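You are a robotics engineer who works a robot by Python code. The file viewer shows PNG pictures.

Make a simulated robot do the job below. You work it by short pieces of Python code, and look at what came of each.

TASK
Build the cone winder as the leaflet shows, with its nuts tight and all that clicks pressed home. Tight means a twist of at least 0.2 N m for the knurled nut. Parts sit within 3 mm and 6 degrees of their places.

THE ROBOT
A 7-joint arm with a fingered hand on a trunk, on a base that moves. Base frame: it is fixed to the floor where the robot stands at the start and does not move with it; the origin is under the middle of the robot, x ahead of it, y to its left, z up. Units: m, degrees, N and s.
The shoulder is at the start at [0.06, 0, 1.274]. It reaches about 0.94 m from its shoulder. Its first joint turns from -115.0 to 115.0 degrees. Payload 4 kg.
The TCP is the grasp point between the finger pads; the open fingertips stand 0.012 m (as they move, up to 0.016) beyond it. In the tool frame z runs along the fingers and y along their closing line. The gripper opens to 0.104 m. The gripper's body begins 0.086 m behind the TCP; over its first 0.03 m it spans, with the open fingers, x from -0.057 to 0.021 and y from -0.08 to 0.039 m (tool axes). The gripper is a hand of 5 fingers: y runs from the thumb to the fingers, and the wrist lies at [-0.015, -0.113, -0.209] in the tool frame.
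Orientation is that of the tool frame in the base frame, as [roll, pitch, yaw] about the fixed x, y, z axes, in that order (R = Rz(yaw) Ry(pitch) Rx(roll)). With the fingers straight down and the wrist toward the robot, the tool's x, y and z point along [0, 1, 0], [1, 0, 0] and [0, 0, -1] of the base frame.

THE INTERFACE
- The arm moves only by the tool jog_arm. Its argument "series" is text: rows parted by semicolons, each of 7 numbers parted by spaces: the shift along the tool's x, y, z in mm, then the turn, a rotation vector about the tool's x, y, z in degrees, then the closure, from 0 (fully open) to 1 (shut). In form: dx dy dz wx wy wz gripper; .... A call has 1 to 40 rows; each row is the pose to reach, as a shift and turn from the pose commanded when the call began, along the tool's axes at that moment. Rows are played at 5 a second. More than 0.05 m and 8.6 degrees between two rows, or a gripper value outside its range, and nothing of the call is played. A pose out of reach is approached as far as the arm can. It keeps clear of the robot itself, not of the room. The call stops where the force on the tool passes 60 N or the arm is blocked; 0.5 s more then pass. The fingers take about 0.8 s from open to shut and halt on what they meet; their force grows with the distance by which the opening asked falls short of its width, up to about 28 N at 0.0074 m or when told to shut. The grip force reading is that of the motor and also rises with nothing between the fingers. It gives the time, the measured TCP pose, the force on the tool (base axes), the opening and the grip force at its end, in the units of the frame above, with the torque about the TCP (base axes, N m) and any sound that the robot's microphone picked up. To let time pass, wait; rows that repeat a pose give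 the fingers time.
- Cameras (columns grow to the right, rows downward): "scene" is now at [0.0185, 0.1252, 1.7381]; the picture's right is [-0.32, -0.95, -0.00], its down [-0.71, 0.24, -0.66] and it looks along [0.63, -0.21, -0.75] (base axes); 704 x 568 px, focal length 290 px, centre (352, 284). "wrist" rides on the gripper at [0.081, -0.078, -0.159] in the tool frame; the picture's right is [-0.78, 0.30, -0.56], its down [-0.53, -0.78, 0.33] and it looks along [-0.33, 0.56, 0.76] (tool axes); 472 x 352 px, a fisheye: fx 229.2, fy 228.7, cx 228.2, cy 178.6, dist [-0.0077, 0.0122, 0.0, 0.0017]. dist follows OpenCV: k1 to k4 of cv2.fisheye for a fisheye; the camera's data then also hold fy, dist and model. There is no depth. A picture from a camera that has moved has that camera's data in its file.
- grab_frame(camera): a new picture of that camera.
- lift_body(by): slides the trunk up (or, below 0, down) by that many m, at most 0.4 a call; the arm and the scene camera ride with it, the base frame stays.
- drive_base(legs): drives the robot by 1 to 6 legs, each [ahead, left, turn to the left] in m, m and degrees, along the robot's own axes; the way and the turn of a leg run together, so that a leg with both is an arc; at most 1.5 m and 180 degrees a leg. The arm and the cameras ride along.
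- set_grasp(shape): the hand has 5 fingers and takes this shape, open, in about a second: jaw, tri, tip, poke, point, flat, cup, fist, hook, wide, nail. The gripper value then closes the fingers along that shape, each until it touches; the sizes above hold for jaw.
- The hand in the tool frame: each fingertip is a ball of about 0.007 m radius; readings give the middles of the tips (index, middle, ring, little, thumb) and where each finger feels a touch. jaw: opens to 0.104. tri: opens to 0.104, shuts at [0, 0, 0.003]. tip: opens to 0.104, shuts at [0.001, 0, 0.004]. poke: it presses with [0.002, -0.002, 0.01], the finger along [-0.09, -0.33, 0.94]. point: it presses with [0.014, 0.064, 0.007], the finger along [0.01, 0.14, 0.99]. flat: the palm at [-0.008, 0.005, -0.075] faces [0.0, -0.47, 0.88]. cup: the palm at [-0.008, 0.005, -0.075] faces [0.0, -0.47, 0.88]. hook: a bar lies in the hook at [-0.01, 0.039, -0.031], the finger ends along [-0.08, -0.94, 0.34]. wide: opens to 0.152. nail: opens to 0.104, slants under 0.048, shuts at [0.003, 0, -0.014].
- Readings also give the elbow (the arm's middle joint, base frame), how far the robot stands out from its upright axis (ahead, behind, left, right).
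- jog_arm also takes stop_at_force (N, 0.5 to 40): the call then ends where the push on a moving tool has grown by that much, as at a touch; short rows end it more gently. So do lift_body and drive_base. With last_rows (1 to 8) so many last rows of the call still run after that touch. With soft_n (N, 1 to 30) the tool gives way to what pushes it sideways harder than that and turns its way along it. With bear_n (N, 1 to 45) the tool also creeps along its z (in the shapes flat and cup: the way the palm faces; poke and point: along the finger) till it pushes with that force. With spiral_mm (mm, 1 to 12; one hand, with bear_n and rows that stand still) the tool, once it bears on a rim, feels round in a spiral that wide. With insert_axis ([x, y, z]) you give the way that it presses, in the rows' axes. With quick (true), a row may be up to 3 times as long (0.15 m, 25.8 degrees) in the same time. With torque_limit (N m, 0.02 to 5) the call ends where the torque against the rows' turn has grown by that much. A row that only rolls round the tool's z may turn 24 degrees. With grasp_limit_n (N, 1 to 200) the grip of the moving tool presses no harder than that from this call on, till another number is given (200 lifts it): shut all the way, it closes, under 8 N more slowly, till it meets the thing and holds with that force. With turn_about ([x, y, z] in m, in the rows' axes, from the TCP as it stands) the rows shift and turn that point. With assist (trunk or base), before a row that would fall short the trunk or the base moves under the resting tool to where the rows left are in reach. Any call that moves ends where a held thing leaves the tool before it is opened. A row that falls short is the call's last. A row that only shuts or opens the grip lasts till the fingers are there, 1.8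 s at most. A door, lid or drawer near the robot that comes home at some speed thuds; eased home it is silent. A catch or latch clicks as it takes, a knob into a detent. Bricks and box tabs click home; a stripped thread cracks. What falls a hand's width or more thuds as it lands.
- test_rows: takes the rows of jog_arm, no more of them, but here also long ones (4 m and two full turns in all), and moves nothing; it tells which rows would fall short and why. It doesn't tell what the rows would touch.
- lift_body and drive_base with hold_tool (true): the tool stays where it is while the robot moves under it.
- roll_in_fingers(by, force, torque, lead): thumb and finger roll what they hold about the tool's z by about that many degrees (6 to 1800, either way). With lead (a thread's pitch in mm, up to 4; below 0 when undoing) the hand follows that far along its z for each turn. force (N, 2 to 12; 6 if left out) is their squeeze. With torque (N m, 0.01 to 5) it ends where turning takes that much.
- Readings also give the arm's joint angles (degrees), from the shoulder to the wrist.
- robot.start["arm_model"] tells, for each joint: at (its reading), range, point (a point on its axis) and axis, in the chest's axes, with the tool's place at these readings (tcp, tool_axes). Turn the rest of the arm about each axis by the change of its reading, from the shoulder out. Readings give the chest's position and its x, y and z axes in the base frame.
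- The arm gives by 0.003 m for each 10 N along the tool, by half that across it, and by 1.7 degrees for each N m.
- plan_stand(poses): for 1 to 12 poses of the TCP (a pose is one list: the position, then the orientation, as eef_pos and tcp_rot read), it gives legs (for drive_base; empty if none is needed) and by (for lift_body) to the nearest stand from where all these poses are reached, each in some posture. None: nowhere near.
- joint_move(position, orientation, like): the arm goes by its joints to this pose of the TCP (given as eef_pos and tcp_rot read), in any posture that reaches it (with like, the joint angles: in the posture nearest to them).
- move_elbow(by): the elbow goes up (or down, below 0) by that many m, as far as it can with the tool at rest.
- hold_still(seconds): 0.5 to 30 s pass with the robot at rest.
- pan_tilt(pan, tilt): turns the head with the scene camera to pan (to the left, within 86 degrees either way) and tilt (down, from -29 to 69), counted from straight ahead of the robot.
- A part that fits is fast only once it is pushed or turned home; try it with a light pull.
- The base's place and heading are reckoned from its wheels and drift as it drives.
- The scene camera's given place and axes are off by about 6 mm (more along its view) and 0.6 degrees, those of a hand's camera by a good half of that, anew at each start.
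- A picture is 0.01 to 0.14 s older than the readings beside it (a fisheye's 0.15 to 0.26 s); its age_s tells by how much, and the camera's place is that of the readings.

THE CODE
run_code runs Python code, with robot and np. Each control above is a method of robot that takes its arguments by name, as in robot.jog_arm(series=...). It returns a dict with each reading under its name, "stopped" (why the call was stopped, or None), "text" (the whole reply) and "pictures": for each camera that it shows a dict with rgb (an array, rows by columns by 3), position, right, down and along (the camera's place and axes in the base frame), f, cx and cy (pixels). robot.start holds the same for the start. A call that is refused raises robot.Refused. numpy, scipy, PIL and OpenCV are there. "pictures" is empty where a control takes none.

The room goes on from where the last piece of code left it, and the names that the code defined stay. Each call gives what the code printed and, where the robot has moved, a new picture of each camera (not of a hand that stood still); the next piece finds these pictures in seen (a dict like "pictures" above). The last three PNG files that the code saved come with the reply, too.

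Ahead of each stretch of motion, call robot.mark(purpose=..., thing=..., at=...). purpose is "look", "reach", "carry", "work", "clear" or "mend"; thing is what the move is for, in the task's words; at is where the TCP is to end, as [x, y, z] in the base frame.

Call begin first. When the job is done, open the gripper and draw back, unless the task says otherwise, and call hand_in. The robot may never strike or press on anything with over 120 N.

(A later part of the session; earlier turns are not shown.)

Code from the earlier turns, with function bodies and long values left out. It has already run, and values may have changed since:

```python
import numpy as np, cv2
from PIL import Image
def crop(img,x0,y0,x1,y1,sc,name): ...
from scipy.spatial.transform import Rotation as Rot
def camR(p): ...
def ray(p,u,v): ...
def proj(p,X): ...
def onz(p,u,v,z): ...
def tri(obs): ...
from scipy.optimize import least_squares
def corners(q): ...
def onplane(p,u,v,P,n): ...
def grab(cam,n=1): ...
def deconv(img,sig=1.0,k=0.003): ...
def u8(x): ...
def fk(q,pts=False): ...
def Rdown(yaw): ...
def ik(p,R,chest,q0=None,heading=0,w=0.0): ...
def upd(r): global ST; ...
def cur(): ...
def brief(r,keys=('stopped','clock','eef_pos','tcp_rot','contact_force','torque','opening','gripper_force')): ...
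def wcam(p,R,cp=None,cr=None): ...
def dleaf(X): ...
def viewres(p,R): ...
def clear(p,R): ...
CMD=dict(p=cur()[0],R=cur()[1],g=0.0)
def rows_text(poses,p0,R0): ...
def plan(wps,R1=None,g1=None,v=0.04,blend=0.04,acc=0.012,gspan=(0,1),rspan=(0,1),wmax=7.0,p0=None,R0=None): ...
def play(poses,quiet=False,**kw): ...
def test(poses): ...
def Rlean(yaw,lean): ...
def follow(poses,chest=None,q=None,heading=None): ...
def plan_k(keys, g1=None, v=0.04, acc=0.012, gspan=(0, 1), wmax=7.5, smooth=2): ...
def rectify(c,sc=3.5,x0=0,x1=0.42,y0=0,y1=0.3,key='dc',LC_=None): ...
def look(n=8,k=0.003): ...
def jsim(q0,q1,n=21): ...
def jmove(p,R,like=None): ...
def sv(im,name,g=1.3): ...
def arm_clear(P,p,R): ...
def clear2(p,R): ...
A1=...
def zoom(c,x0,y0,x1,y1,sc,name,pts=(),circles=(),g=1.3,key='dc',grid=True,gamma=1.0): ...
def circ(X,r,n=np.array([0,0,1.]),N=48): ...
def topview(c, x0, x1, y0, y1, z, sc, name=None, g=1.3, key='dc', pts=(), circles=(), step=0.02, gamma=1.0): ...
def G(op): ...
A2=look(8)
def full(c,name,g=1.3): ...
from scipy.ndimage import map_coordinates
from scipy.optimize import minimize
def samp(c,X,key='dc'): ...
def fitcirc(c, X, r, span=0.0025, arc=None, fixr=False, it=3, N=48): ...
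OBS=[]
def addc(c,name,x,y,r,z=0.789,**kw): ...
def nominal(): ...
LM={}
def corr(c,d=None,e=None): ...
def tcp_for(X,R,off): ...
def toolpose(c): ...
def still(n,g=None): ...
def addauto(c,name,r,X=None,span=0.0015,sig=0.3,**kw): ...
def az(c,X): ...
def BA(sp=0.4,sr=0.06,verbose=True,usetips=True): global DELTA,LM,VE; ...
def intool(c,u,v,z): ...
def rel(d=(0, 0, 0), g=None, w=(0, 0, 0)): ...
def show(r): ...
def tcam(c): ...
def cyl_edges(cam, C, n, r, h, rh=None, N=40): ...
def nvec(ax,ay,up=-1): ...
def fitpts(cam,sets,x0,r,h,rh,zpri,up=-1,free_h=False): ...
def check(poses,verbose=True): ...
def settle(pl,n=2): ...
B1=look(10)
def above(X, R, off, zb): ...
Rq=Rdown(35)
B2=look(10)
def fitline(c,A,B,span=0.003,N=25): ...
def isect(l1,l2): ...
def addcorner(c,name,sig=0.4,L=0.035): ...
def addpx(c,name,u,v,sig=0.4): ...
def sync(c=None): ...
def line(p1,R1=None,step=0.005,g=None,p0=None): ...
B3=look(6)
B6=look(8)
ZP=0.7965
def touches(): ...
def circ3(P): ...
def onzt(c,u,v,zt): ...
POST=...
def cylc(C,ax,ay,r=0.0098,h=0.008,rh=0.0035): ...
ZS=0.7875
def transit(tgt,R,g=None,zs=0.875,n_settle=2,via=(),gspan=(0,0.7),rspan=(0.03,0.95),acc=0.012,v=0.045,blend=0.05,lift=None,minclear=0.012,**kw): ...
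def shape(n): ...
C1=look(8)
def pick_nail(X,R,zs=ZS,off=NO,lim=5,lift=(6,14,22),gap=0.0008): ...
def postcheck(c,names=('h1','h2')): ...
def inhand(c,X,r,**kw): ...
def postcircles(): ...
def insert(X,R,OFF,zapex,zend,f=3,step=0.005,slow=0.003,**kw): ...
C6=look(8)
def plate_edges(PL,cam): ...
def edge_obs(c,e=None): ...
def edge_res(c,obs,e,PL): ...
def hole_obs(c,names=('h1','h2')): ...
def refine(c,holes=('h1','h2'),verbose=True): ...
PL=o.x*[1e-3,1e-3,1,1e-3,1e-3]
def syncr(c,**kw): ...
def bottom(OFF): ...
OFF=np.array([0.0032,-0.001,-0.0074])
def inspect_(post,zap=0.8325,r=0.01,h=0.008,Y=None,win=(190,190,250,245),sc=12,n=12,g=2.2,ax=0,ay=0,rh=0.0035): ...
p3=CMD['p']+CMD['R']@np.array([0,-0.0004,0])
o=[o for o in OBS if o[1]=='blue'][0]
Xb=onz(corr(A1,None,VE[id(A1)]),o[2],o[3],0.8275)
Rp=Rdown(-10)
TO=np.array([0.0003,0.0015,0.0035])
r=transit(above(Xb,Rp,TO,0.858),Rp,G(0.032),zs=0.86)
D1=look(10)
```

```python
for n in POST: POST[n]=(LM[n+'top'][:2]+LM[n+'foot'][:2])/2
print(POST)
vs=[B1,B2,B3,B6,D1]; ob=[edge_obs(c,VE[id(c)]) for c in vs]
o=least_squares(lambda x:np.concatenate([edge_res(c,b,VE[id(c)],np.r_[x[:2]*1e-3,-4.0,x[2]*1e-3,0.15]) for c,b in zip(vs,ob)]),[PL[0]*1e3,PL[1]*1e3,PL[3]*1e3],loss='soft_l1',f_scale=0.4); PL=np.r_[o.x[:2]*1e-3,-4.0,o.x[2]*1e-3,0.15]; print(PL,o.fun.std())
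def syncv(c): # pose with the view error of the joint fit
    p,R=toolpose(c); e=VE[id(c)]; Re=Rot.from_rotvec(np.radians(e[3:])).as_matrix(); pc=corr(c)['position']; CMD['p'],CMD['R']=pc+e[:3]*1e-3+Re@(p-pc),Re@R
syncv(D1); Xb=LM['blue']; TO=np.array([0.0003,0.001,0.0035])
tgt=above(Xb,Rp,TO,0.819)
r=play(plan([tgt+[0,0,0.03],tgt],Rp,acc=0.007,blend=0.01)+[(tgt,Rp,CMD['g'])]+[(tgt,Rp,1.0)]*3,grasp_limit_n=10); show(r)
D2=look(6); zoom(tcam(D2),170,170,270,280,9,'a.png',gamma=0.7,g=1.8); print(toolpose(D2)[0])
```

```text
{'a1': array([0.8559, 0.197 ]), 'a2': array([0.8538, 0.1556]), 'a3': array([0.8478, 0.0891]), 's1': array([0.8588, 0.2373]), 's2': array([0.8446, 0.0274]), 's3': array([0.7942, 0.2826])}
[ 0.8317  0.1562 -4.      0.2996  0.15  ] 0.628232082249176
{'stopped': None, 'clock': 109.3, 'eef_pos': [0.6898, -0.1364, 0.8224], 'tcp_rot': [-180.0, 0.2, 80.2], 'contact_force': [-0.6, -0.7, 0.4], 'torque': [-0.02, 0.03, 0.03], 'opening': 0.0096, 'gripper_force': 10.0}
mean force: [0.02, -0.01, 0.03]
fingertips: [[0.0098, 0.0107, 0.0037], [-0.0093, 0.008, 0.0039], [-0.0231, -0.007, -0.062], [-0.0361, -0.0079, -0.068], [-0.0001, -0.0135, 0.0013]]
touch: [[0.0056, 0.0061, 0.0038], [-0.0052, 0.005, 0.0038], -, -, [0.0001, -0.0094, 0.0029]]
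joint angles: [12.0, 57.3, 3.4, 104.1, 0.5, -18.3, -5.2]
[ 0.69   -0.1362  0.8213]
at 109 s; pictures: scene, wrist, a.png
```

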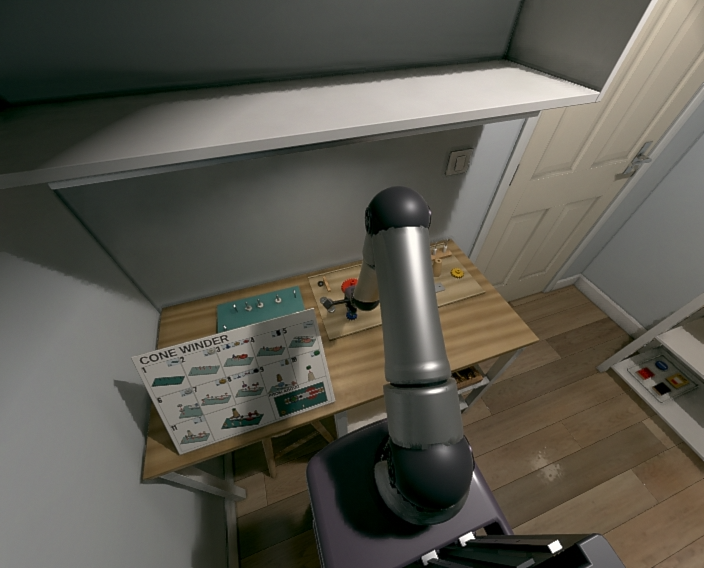

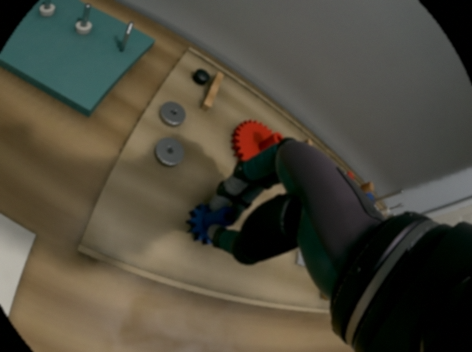

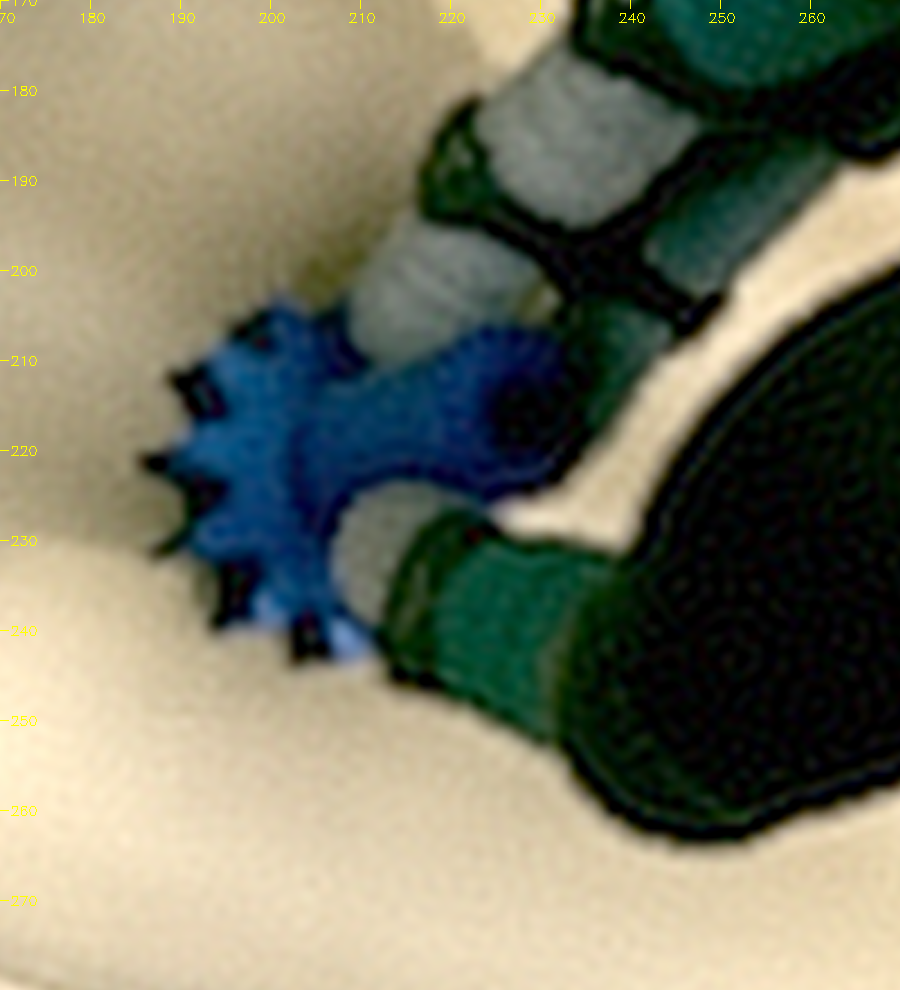

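```python
sync(D2); OFF=np.array([0.0004,-0.0012,0.0343])
robot.mark(purpose='carry',thing='blue gear',at=above(POST['a1'],Rq,OFF,ZP+0.008).tolist())
r=transit(above(POST['a1'],Rq,OFF,0.85),Rq,zs=0.897,acc=0.008,blend=0.035,rspan=(0.12,0.95),via=[[0.80,-0.04,0.897]]); show(r)
D3=look(12); cc=refine(D3); p,R=D3['tp']; print('post in tool',R.T@(np.r_[POST['a1'],0.8355]-p))
MOD=0.00275
def gear_outline(N,ph,m=MOD,k=3):
    rp=N*m/2; ro=rp+m; rr=rp-1.25*m; P=[]
    for i in range(N):
        a=ph+2*np.pi*i/N; w=2*np.pi/N
        cs=[(rr,-0.32*w),(rp,-0.22*w),(ro,-0.07*w),(ro,0.07*w),(rp,0.22*w),(rr,0.32*w),(rr,0.68*w)]
        xy=np.array([[r*np.cos(a+t),r*np.sin(a+t)] for r,t in cs])
        for j in range(6):
            for t in np.arange(k)/k: P.append(xy[j]*(1-t)+xy[j+1]*t)
    return np.array(P)
def gradmap(c,sig=0.6):
    from scipy.ndimage import gaussian_filter
    I=np.sqrt(np.clip(c['dc'],0,255)+5); gx=gaussian_filter(I,(sig,sig,0),order=(0,1,0)); gy=gaussian_filter(I,(sig,sig,0),order=(1,0,0)); return gx,gy
def edgescore(cam,gm,P,mask=None):
    uv=proj(cam,P); t=np.roll(uv,-1,0)-np.roll(uv,1,0); n=np.stack([t[:,1],-t[:,0]],1); n/=np.linalg.norm(n,axis=1)[:,None]+1e-9
    v=[map_coordinates(gm[0][...,k],[uv[:,1],uv[:,0]],order=1)*n[:,0]+map_coordinates(gm[1][...,k],[uv[:,1],uv[:,0]],order=1)*n[:,1] for k in range(3)]
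    s_=np.sqrt(np.linalg.norm(v,axis=0))
    return s_ if mask is None else s_*mask
def fit_gear_flat(cam,c,N,X,phs=None,mask=None,zfree=False):
    gm=gradmap(c); best=None
    def pts(x): o=gear_outline(N,np.radians(x[2])); return np.c_[o+x[:2]*1e-3,np.full(len(o),X[2])]
    def f(x):
        P=pts(x); return -edgescore(cam,gm,P,None if mask is None else mask(P)).mean()
    for ph in (np.arange(6)*60/N if phs is None else phs):
        x0=np.r_[X[0]*1e3,X[1]*1e3,ph]; o=minimize(f,x0,method='Nelder-Mead',options=dict(initial_simplex=x0+np.r_[np.zeros((1,3)),np.diag([1,1,30/N])],xatol=.02,fatol=1e-4))
        if best is None or o.fun<best.fun: best=o
    return best.x,best.fun,pts(best.x)
x,f_,P=fit_gear_flat(corr(C6),C6,30,np.r_[LM['red'][:2],0.7975]); print(x,f_); o1=zoom(corr(C6),30,215,160,345,5,None,circles=[P])
x,f_,P=fit_gear_flat(corr(D1),D1,12,np.r_[LM['blue'][:2],0.7975]); print(x,f_); o2=zoom(corr(D1),160,195,225,260,10,None,circles=[P],g=1.8)
Image.fromarray(np.hstack([o1,o2])).save('b.png')
zoom(tcam(D3),170,185,260,265,11,'a.png',gamma=0.7,g=2);
```

```text
rows 15 leaflet clear 0.022 ik err 0.0001 q [ -9.  72.  22.  55. -12.  21. -19.]
{'stopped': None, 'clock': 113.3, 'eef_pos': [0.8581, 0.1972, 0.8855], 'tcp_rot': [179.8, -0.2, 124.9], 'contact_force': [0.3, 0.3, 0.2], 'torque': [0.0, 0.0, 0.0], 'opening': 0.0072, 'gripper_force': 7.0}
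[-8.2, 71.5, 22.6, 55.5, -11.4, 20.5, -19.6]
mean force: [0.08, 0.31, -0.38]
fingertips: [[0.009, 0.0099, 0.0034], [-0.0081, 0.0084, 0.0057], [-0.0255, -0.0038, -0.0653], [-0.0371, -0.0055, -0.0704], [0.001, -0.0144, 0.0037]]
touch: [[0.0056, 0.0066, 0.0041], [-0.0052, 0.0048, 0.0044], -, -, [0.0001, -0.0091, 0.0027]]
joint angles: [-8.2, 71.5, 22.6, 55.5, -11.4, 20.5, -19.6]
refine [23  0  1  5] 2 [ 0.44  1.31 -0.34 -0.14  0.   -0.11] rms 0.40 tcp shift [ 0.4  0.7 -0.3]
post in tool [ 0.0005 -0.0024  0.0499]
[ 806.4632 -190.2239    5.0079] -0.6526146266240173
[ 691.2086 -136.5318    8.4716] -1.0658236547584339
at 113 s; pictures: scene, wrist, b.png, a.png
```

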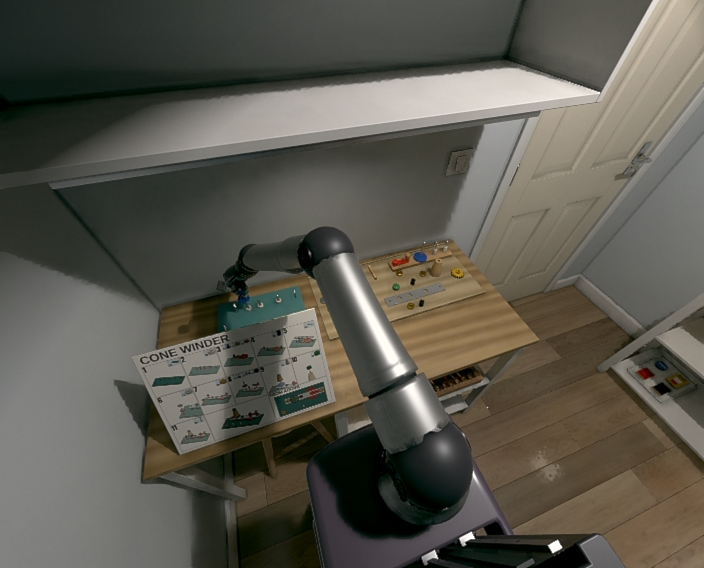

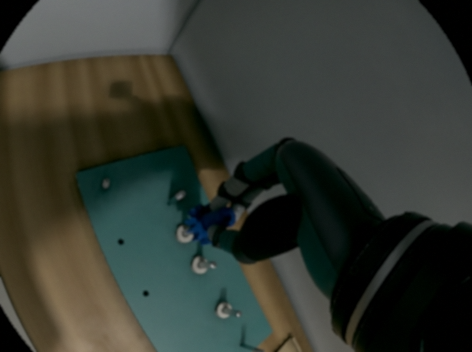

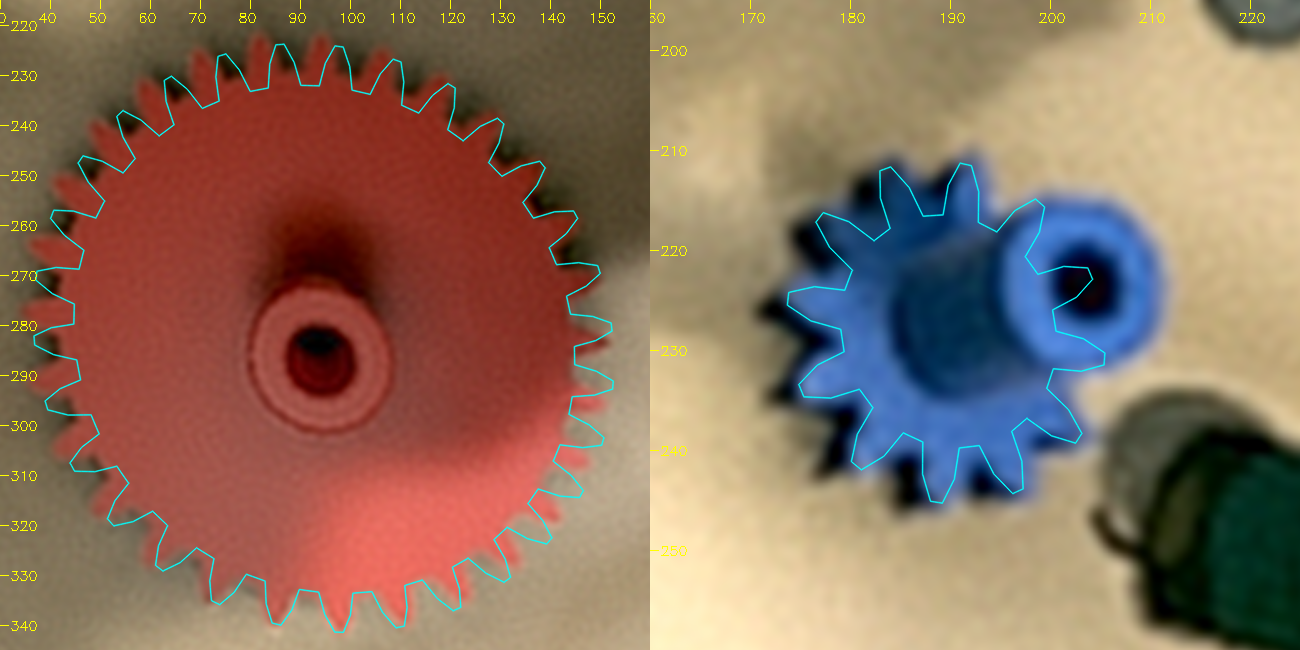

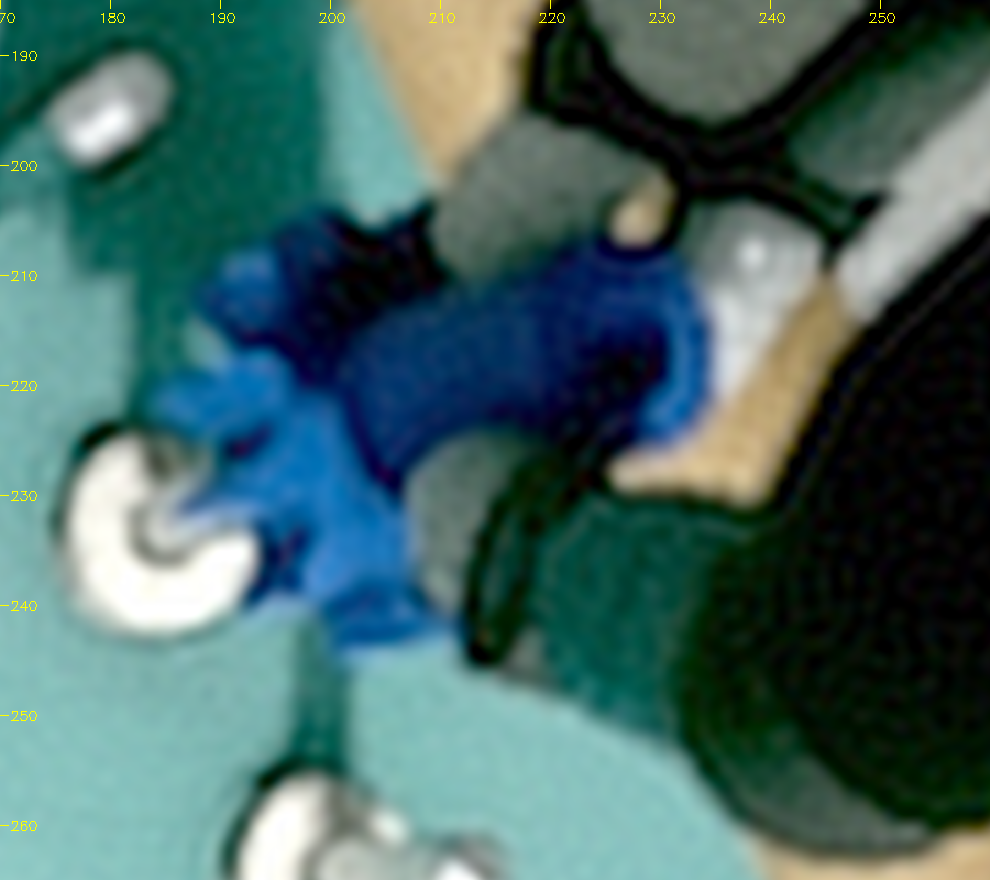

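```python
print(onzt(D2,228.5,216,-0.0077),onzt(D3,227,217,-0.0058))
def tipfit(c,tips,z,r):
    P=np.array([onzt(c,u,v,z)[:2] for u,v in tips]); o=least_squares(lambda q:np.linalg.norm(P*1e3-q,axis=1)-r,[0,0]); return o.x,o.fun
print(tipfit(D2,[(188.7,211.5),(185.5,221.3),(187,231.3),(193.5,240),(203,243.5),(201,202.5)][:5],0.0343,19.6))
print(tipfit(D3,[(187.5,212),(184,221.5),(186,232),(192.5,240),(201.5,245)],0.0362,19.6))
def gearcurves(C,zb,N,ph,hub=0.042,th=0.010,rh=0.008):
    o=gear_outline(N,np.radians(ph))+np.array(C[:2]); n=len(o)
    return [np.c_[o,np.full(n,zb)],np.c_[o,np.full(n,zb-th)],circ([C[0],C[1],zb-th],rh),circ([C[0],C[1],zb-hub],rh),circ([C[0],C[1],zb-hub],0.0035)]
x,f_,P=fit_gear_flat(tcam(D2),D2,12,np.array([0.0004,-0.0012,0.0243]),mask=lambda P:P[:,0]>0.002); print(x)
Image.fromarray(np.hstack([zoom(tcam(D2),175,195,245,255,10,None,gamma=0.7,g=2,circles=gearcurves([0.0004,-0.0012],0.0343,12,x[2])),zoom(tcam(D3),175,195,245,255,10,None,gamma=0.7,g=2,circles=gearcurves([0.0004,-0.0014],0.0362,12,x[2]))])).save('a.png')
```

```text
[ 0.0001 -0.0003 -0.0077] [ 0.0001 -0.0009 -0.0058]
(array([ 1.6989, -0.8815]), array([ 0.0052, -0.1851,  0.0911,  0.1933, -0.2076]))
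(array([ 1.8785, -1.5122]), array([ 0.2284,  0.1898, -0.1266, -0.5256,  0.6385]))
[ 5.278  -4.9324 40.4713]
at 113 s; pictures: a.png
```

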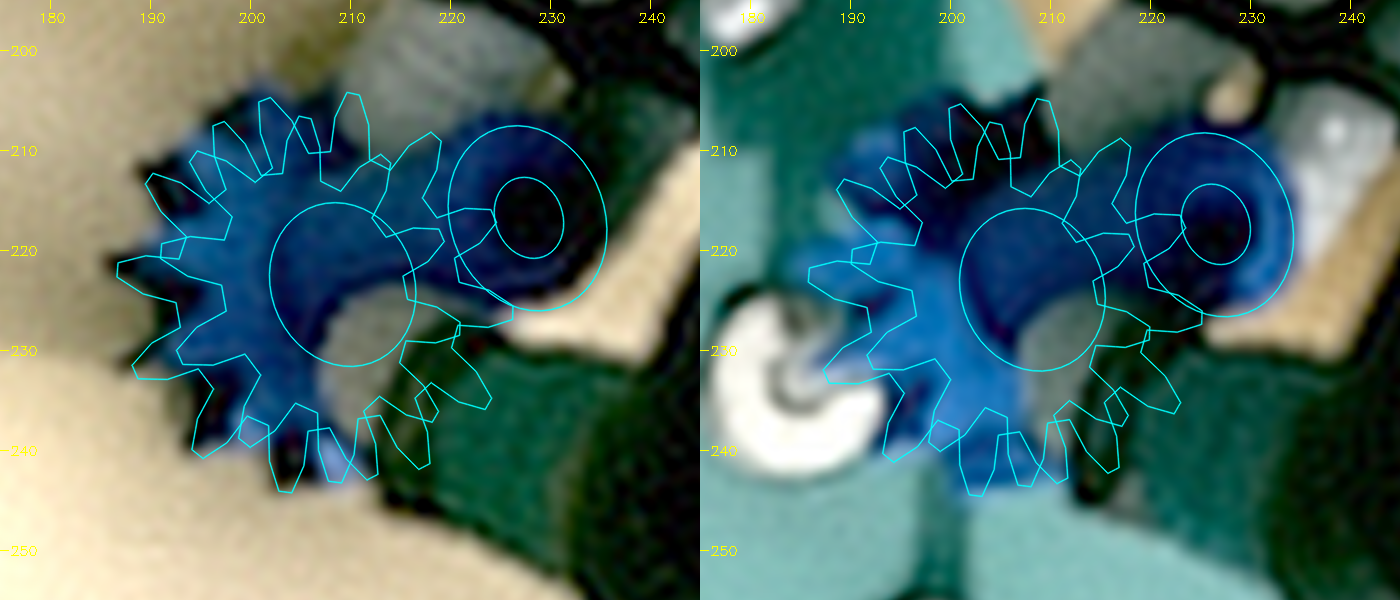

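```python
syncr(D3); OFF=np.array([0.0006,-0.0013,0.036])
r=insert(POST['a1'],Rq,OFF,0.8345,ZP+0.006,f=4)
D4=look(8); cc=refine(D4); p,R=D4['tp']; print('post in tool',R.T@(np.r_[POST['a1'],0.8355]-p))
zoom(cc,160,165,270,280,8,'a.png',gamma=0.7,g=2);
```

```text
refine [23  0  1  5] 2 [ 0.44  1.31 -0.34 -0.14  0.   -0.11] rms 0.40 tcp shift [ 0.4  0.7 -0.3]
{'stopped': "stopped in row 10: the force on the tool changed by as much as was asked; the commanded pose now lies on the row's line, as far along as the tool got", 'clock': 115.7, 'eef_pos': [0.8567, 0.1962, 0.8687], 'tcp_rot': [-179.9, 0.0, 125.4], 'contact_force': [0.6, 0.7, 0.2], 'torque': [-0.01, 0.0, -0.01], 'opening': 0.0076, 'gripper_force': 9.1}
bottom z 0.8327
fingertips: [[0.009, 0.0099, 0.0034], [-0.008, 0.0086, 0.0038], [-0.0255, -0.0038, -0.0653], [-0.0371, -0.0055, -0.0704], [0.001, -0.0144, 0.0037]]
touch: [[0.0061, 0.006, 0.0031], [-0.0059, 0.0042, 0.0043], -, -, [0.0001, -0.0095, 0.0027]]
joint angles: [-8.4, 73.5, 22.6, 54.4, -11.7, 20.2, -20.5]
stopped in row 10: the force on the tool changed by as much as was asked; the commanded pose now lies on the row's line, as far along as the tool got
refine [19  0  0  4] 2 [ 1.03 -0.49  0.37 -0.11 -0.02 -0.04] rms 0.19 tcp shift [ 1.1 -0.9  0.4]
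post in tool [ 0.0016 -0.001   0.0336]
at 116 s; pictures: scene, wrist, a.png
```

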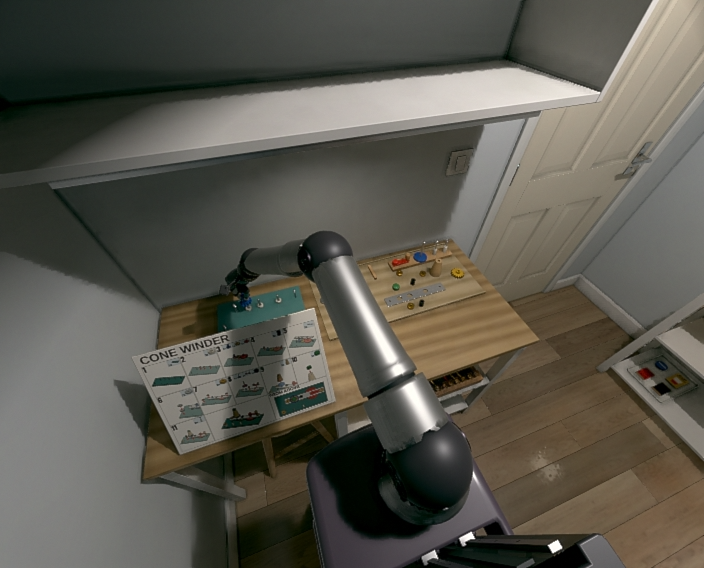

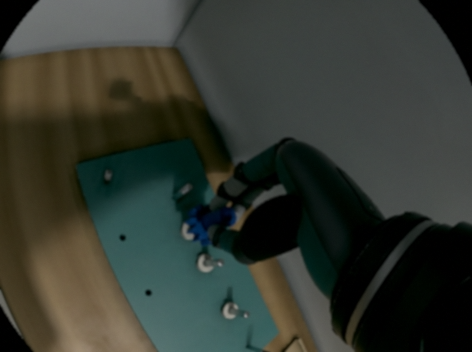

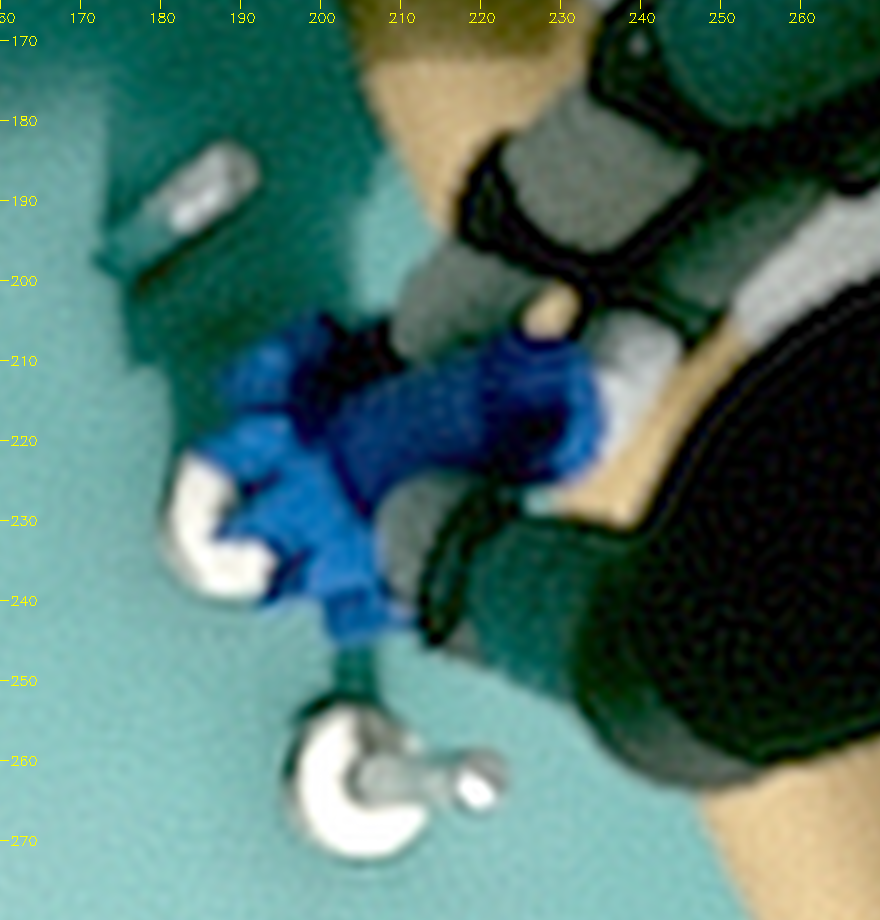

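```python
r=play([rel((0.5,0.2,0))]+[rel((0.9,0.3,0))]*6,bear_n=4); show(r); print(bottom(OFF))
```

```text
{'stopped': None, 'clock': 117.5, 'eef_pos': [0.8573, 0.1964, 0.859], 'tcp_rot': [-180.0, 0.0, 125.4], 'contact_force': [0.6, 0.1, 0.1], 'torque': [0.03, -0.06, 0.01], 'opening': 0.0077, 'gripper_force': 7.5}
mean force: [0.6, 0.38, 0.1]
fingertips: [[0.009, 0.0099, 0.0034], [-0.008, 0.0086, 0.0038], [-0.0255, -0.0038, -0.0653], [-0.0371, -0.0055, -0.0704], [0.0006, -0.0147, 0.0022]]
touch: [[0.0052, 0.0079, 0.0043], [-0.0049, 0.0052, 0.0054], -, -, [0.0002, -0.0082, 0.0028]]
joint angles: [-8.4, 74.5, 22.6, 54.2, -11.8, 19.4, -20.7]
0.823
at 117 s; pictures: scene, wrist
```

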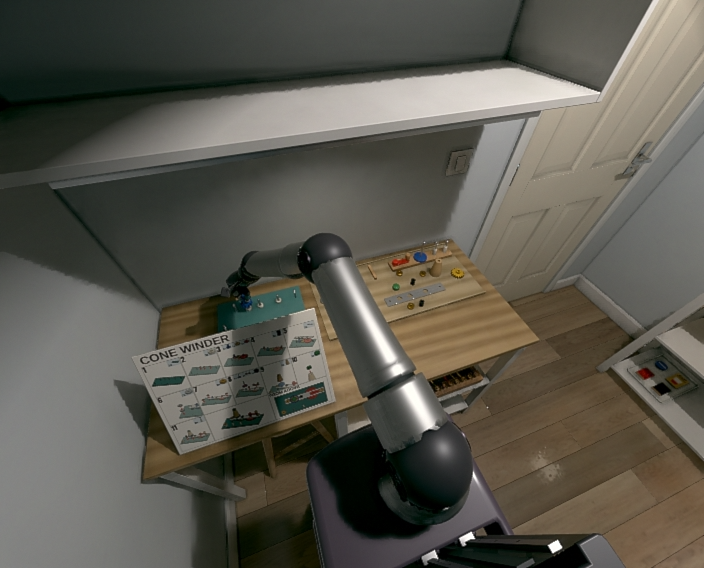

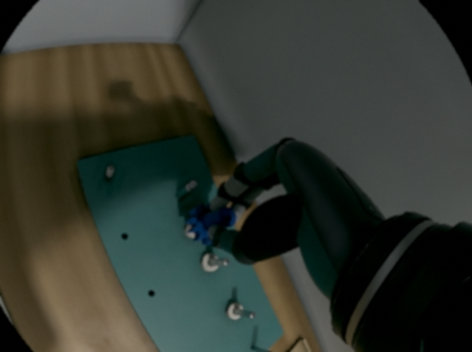

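```python
p3=CMD['p'].copy(); p3[2]=ZP+0.008+0.036-0.004
r=play(line(p3,step=0.005),stop_at_force=4); print(bottom(OFF))
robot.mark(purpose='clear',thing='blue gear',at=(CMD['p']+[0,0,0.04]).tolist())
r=play([rel((0,0,0),G(0.018)),rel((0,0,0),G(0.026))],quiet=True)
Image.fromarray(np.hstack([zoom(corr(A2),200,135,260,195,9,None),zoom(corr(C1),195,58,255,118,9,None)])).save('a.png')
```

```text
{'stopped': None, 'clock': 118.9, 'eef_pos': [0.8567, 0.1962, 0.8386], 'tcp_rot': [180.0, 0.2, 125.2], 'contact_force': [0.0, 0.6, 3.5], 'torque': [-0.01, -0.02, 0.02], 'opening': 0.008, 'gripper_force': 7.6}
0.8025981249334704
at 121 s; pictures: scene, wrist, a.png
```

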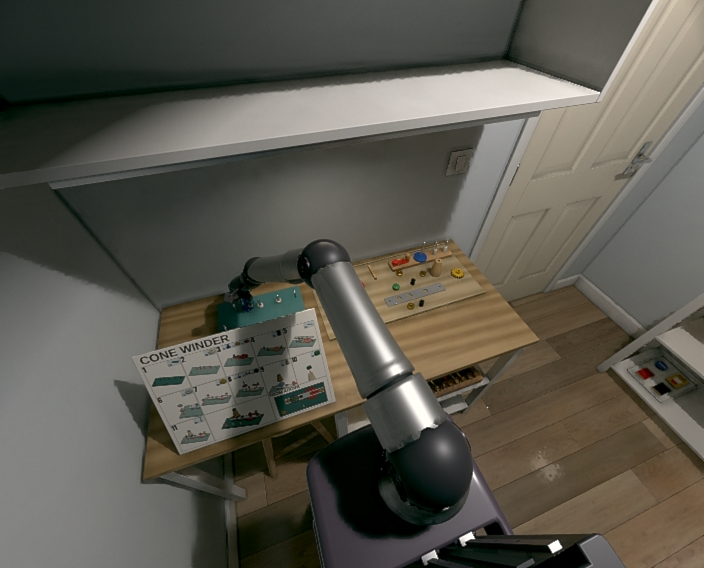

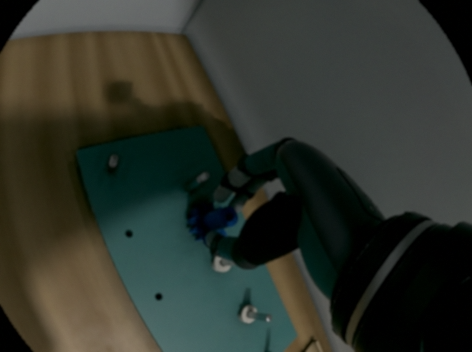

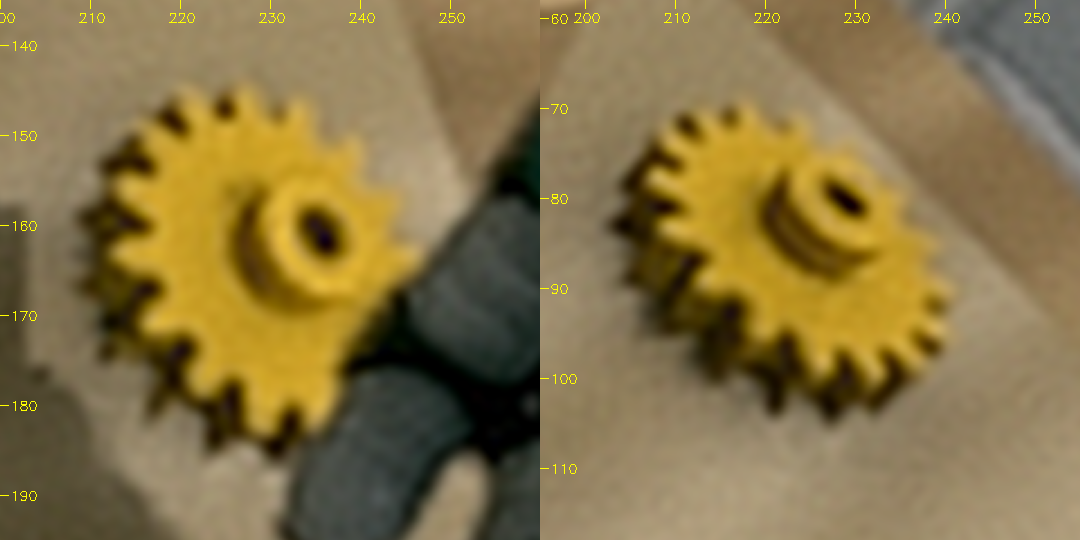

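```python
addpx(C1,'yel',228.9,80); addpx(A2,'yel',235.4,160.3,0.3); BA(verbose=['yel'])
def polar_teeth(cam,X,r,ch,Ns):
    t=np.linspace(0,2*np.pi,720,endpoint=False); P=np.c_[X[0]+r*np.cos(t),X[1]+r*np.sin(t),np.full(720,X[2])]; I=samp(cam,P); f=ch(I); f=f-f.mean()
    return {N:(round(abs((f*np.exp(-1j*N*t)).mean()),1),round(np.degrees(-np.angle((f*np.exp(-1j*N*t)).mean()))/N%(360/N),1)) for N in Ns}
YEL=lambda I:(I[:,0]+I[:,1])/2-I[:,2]; RED=lambda I:I[:,0]-I[:,1]; BLU=lambda I:I[:,2]-I[:,1]
Xy=np.r_[LM['yel'][:2],0.7975]
for c in (A2,C1): print(polar_teeth(corr(c,None,VE[id(c)]),Xy,0.0245,YEL,range(15,20)))
print(polar_teeth(corr(C6,None,VE[id(C6)]),np.r_[LM['red'][:2],0.7975],0.0415,RED,range(27,33)))
print(polar_teeth(corr(D1,None,VE[id(D1)]),np.r_[LM['blue'][:2],0.7975],0.0175,BLU,range(10,15)))
Rp=Rdown(-46); tgt=above(Xy,Rp,[0.0005,0,0.0105],ZS+0.001); print(tgt)
pl=plan([CMD['p']+[0,0,0.05],[0.80,-0.05,0.885],[0.70,-0.45,0.885],tgt+[0,0,0.06],tgt],Rp,G(0.066),blend=0.05); check(pl); print(test(pl))
```

```text
delta [ 2.22  2.14 -5.15  0.11 -0.2   0.04] +- [0.46 0.49 0.51 0.11 0.12 0.07] rms 0.2 tips [ 0.11 -0.23]
view err [[-0.21  0.03 -0.26 -0.01  0.04  0.02]
 [ 0.33 -0.5   0.45 -0.02 -0.07 -0.04]
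 [ 0.32  0.24 -0.01  0.01 -0.02 -0.  ]
 [ 0.04  0.19 -0.04  0.02 -0.01 -0.03]]
yel [ 718.4 -604.2  809. ] [0.7 2.1 1.8] 0.06 2
{15: (np.float64(3.9), np.float64(9.8)), 16: (np.float64(5.2), np.float64(12.9)), 17: (np.float64(3.3), np.float64(5.7)), 18: (np.float64(2.5), np.float64(5.5)), 19: (np.float64(1.6), np.float64(18.3))}
{15: (np.float64(4.0), np.float64(7.9)), 16: (np.float64(4.2), np.float64(14.0)), 17: (np.float64(1.0), np.float64(7.5)), 18: (np.float64(2.4), np.float64(4.2)), 19: (np.float64(1.1), np.float64(16.4))}
{27: (np.float64(0.8), np.float64(1.3)), 28: (np.float64(18.8), np.float64(9.5)), 29: (np.float64(0.5), np.float64(2.5)), 30: (np.float64(1.1), np.float64(8.1)), 31: (np.float64(0.8), np.float64(2.3)), 32: (np.float64(0.2), np.float64(6.9))}
{10: (np.float64(2.1), np.float64(1.3)), 11: (np.float64(2.7), np.float64(27.8)), 12: (np.float64(6.0), np.float64(7.8)), 13: (np.float64(0.3), np.float64(1.8)), 14: (np.float64(0.4), np.float64(4.4))}
[ 0.718  -0.6045  0.799 ]
rows 26 leaflet clear 0.073 ik err 0.0000 q [45. 93.  5. 23. -5. 28. -1.]
every row is in reach
fingertips at the last pose, as now bent (base frame): [[0.737, -0.613, 0.794], [0.724, -0.625, 0.794], [0.695, -0.617, 0.855], [0.685, -0.625, 0.862], [0.702, -0.589, 0.796]]
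at 121 s; pictures: scene, wrist
```

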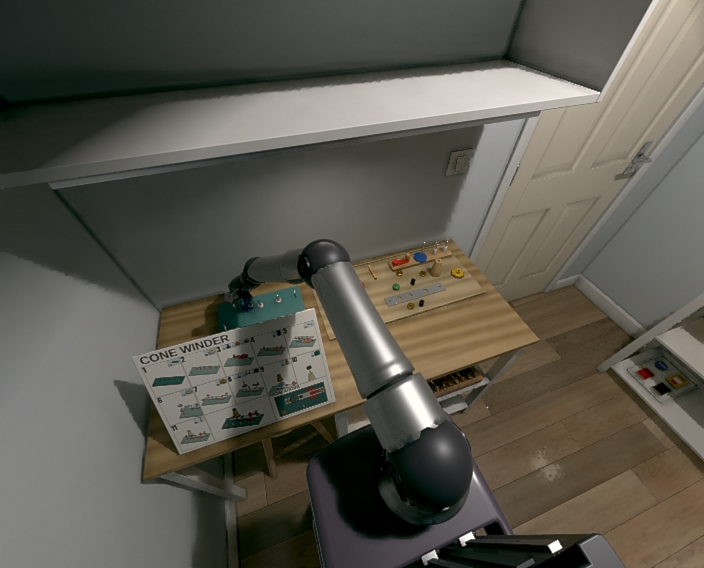

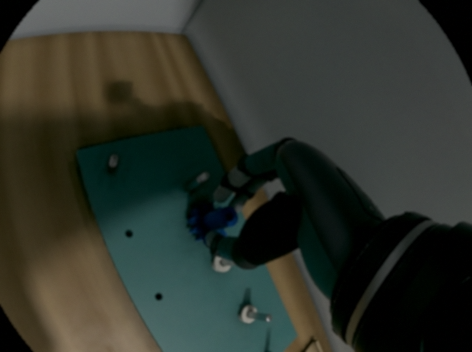

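```python
MOD=0.003
def gear_outline(N,ph,m=MOD,k=3):
    rp=N*m/2; ro=rp+0.0024; rr=rp-0.0036; P=[]
    for i in range(N):
        a=ph+2*np.pi*i/N; w=2*np.pi/N
        cs=[(rr,-0.32*w),(rp,-0.2*w),(ro,-0.07*w),(ro,0.07*w),(rp,0.2*w),(rr,0.32*w),(rr,0.68*w)]
        xy=np.array([[r*np.cos(a+t),r*np.sin(a+t)] for r,t in cs])
        for j in range(6):
            for t in np.arange(k)/k: P.append(xy[j]*(1-t)+xy[j+1]*t)
    return np.array(P)
robot.mark(purpose='reach',thing='yellow gear',at=tgt.tolist())
sync()
r=transit(tgt+[0,0,0.04],Rp,G(0.066),zs=0.885,via=[[0.80,-0.05,0.885],[0.70,-0.47,0.885]],blend=0.03,gspan=(0.1,0.8),rspan=(0.08,0.95))
D5=look(10); cc=corr(D5); Xh,rr,e=fitcirc(cc,np.r_[LM['yel'][:2],0.808],0.0035,span=0.002); print(Xh,rr,e); addpx(D5,'yel',*proj(cc,Xh),0.3); BA(verbose=['yel'])
x,f_,P=fit_gear_flat(cc,D5,16,np.r_[Xh[:2],0.7995]); print(x,f_)
zoom(cc,150,165,270,285,8,'a.png',circles=[P,circ(Xh,rr),circ(Xh,0.008)],gamma=0.8);
```

```text
rows 23 leaflet clear 0.073 ik err 0.0001 q [44. 86.  1. 29.  1. 28. -3.]
{'stopped': None, 'clock': 126.6, 'eef_pos': [0.7178, -0.6062, 0.8383], 'tcp_rot': [-179.6, 0.2, 44.0], 'contact_force': [-0.6, -0.3, -0.2], 'torque': [-0.03, 0.0, -0.01], 'opening': 0.0651, 'gripper_force': 0.1}
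[44.2, 85.9, 0.5, 29.5, 1.1, 27.8, -2.6]
[ 0.7166 -0.6024  0.808 ] 0.00422558186429681 0.18977324365792558
delta [ 2.28  2.17 -4.99  0.11 -0.21  0.06] +- [0.46 0.49 0.51 0.11 0.12 0.07] rms 0.21 tips [ 0.1  -0.24]
view err [[ 0.29 -0.48  0.43 -0.02 -0.06 -0.04]
 [ 0.35  0.2  -0.01  0.01 -0.02 -0.  ]
 [-0.08  0.18 -0.08  0.01 -0.   -0.07]
 [ 0.29 -0.14  0.08 -0.01 -0.02  0.01]]
yel [ 717.2 -600.6  811.9] [0.5 1.2 1.4] 0.54 3
[ 717.2535 -601.9347   13.7914] -1.0995196964845455
at 127 s; pictures: scene, wrist, a.png
```

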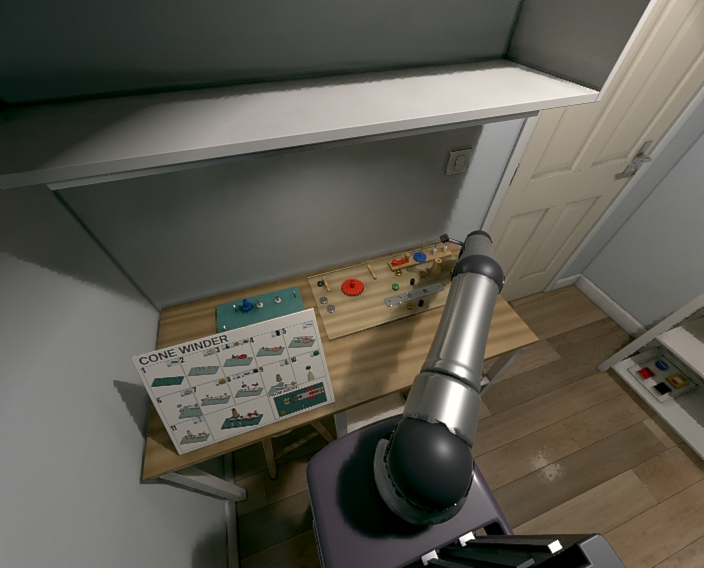

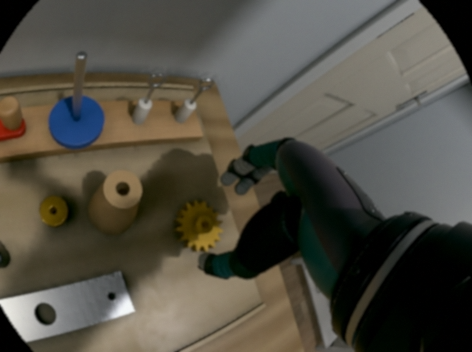

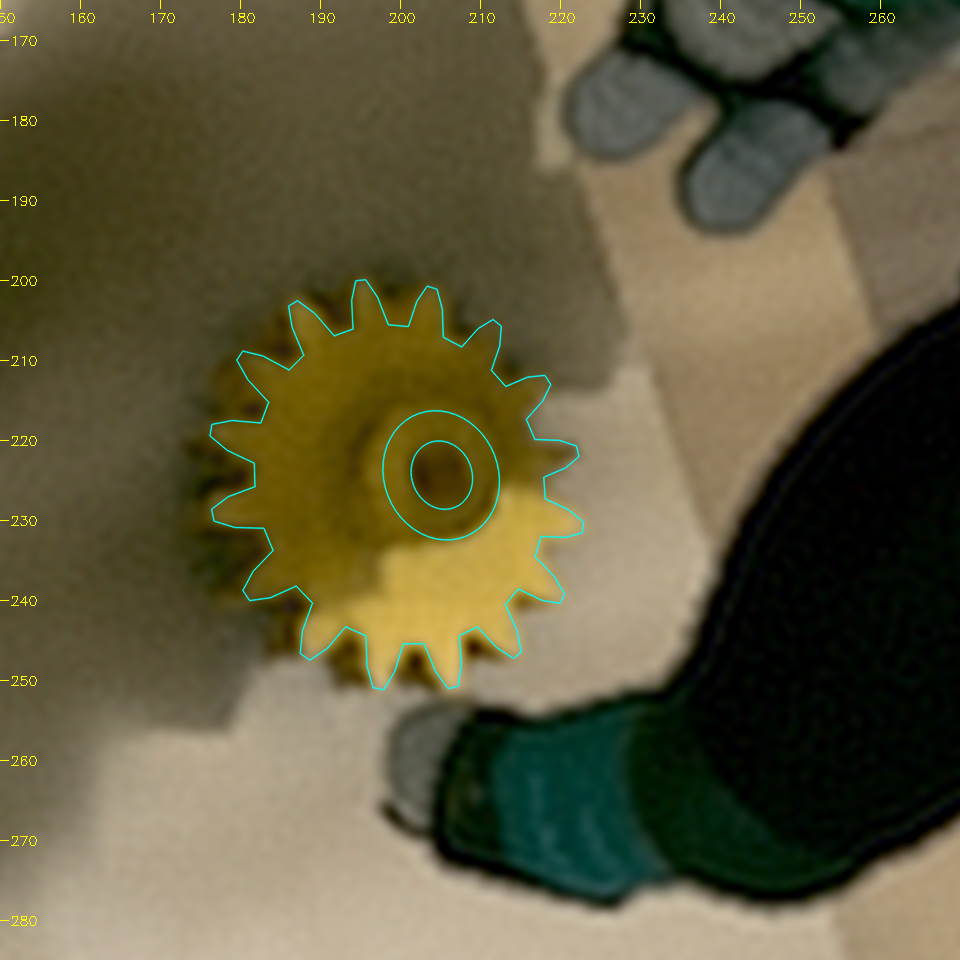

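```python
syncv(D5); Rp=Rdown(-42.5); Xy=np.array([0.7172,-0.6018]); tgt=above(Xy,Rp,[0.0003,0.0005,0.0105],ZS+0.001)
r=play(plan([tgt+[0,0,0.025],tgt],Rp,acc=0.007,blend=0.01)+[(tgt,Rp,CMD['g'])]+[(tgt,Rp,1.0)]*3,grasp_limit_n=9); show(r)
zpick=r['eef_pos'][2]
D6=look(6); print(toolpose(D6)[0])
robot.mark(purpose='carry',thing='yellow gear',at=[0.854,0.155,0.816])
r=play(settle([rel((0,0,-k)) for k in (5,14,26)],2)); show(r)
D7=look(8)
os_=[]
for c in (D6,D7):
    x,f_,P=fit_gear_flat(tcam(c),c,16,np.array([0.0003,0.0005,zpick-0.7995])); print(x,f_); os_.append(zoom(tcam(c),180,170,270,265,8,None,circles=[P],gamma=0.8))
Image.fromarray(np.hstack(os_)).save('a.png')
```

```text
{'stopped': None, 'clock': 129.8, 'eef_pos': [0.7171, -0.6001, 0.8003], 'tcp_rot': [-180.0, 0.0, 47.4], 'contact_force': [0.2, -1.0, 0.0], 'torque': [0.01, 0.0, -0.01], 'opening': 0.0438, 'gripper_force': 8.5}
mean force: [0.14, -0.12, 0.69]
fingertips: [[0.0085, 0.027, 0.0042], [-0.0092, 0.0298, 0.0037], [-0.025, -0.007, -0.061], [-0.0349, -0.0077, -0.0674], [-0.0004, -0.0314, 0.0032]]
touch: [[0.0082, 0.0234, 0.0048], [-0.0076, 0.0246, 0.0031], -, -, [0.0001, -0.0269, 0.0028]]
joint angles: [45.3, 90.8, 4.0, 26.3, 1.5, 26.1, -8.7]
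[ 0.7166 -0.6001  0.7991]
{'stopped': None, 'clock': 130.9, 'eef_pos': [0.7173, -0.6023, 0.8263], 'tcp_rot': [-180.0, 0.0, 47.4], 'contact_force': [-0.3, 1.0, -0.3], 'torque': [0.02, -0.01, 0.0], 'opening': 0.0435, 'gripper_force': 9.0}
mean force: [-0.34, 0.23, -0.02]
fingertips: [[0.0089, 0.0254, 0.0028], [-0.0082, 0.0295, 0.0043], [-0.0252, -0.0057, -0.065], [-0.0372, -0.0057, -0.0711], [-0.0004, -0.0314, 0.0032]]
touch: [[0.0093, 0.0231, 0.0041], [-0.0063, 0.0257, 0.0038], -, -, [0.0, -0.0264, 0.0033]]
joint angles: [45.5, 87.0, 3.9, 29.5, 1.5, 26.7, -8.5]
[-1.6491 -0.547  14.203 ] -0.8164777174641199
[ 0.0854  0.4942 17.7534] -0.7823474848731247
at 131 s; pictures: scene, wrist, a.png
```

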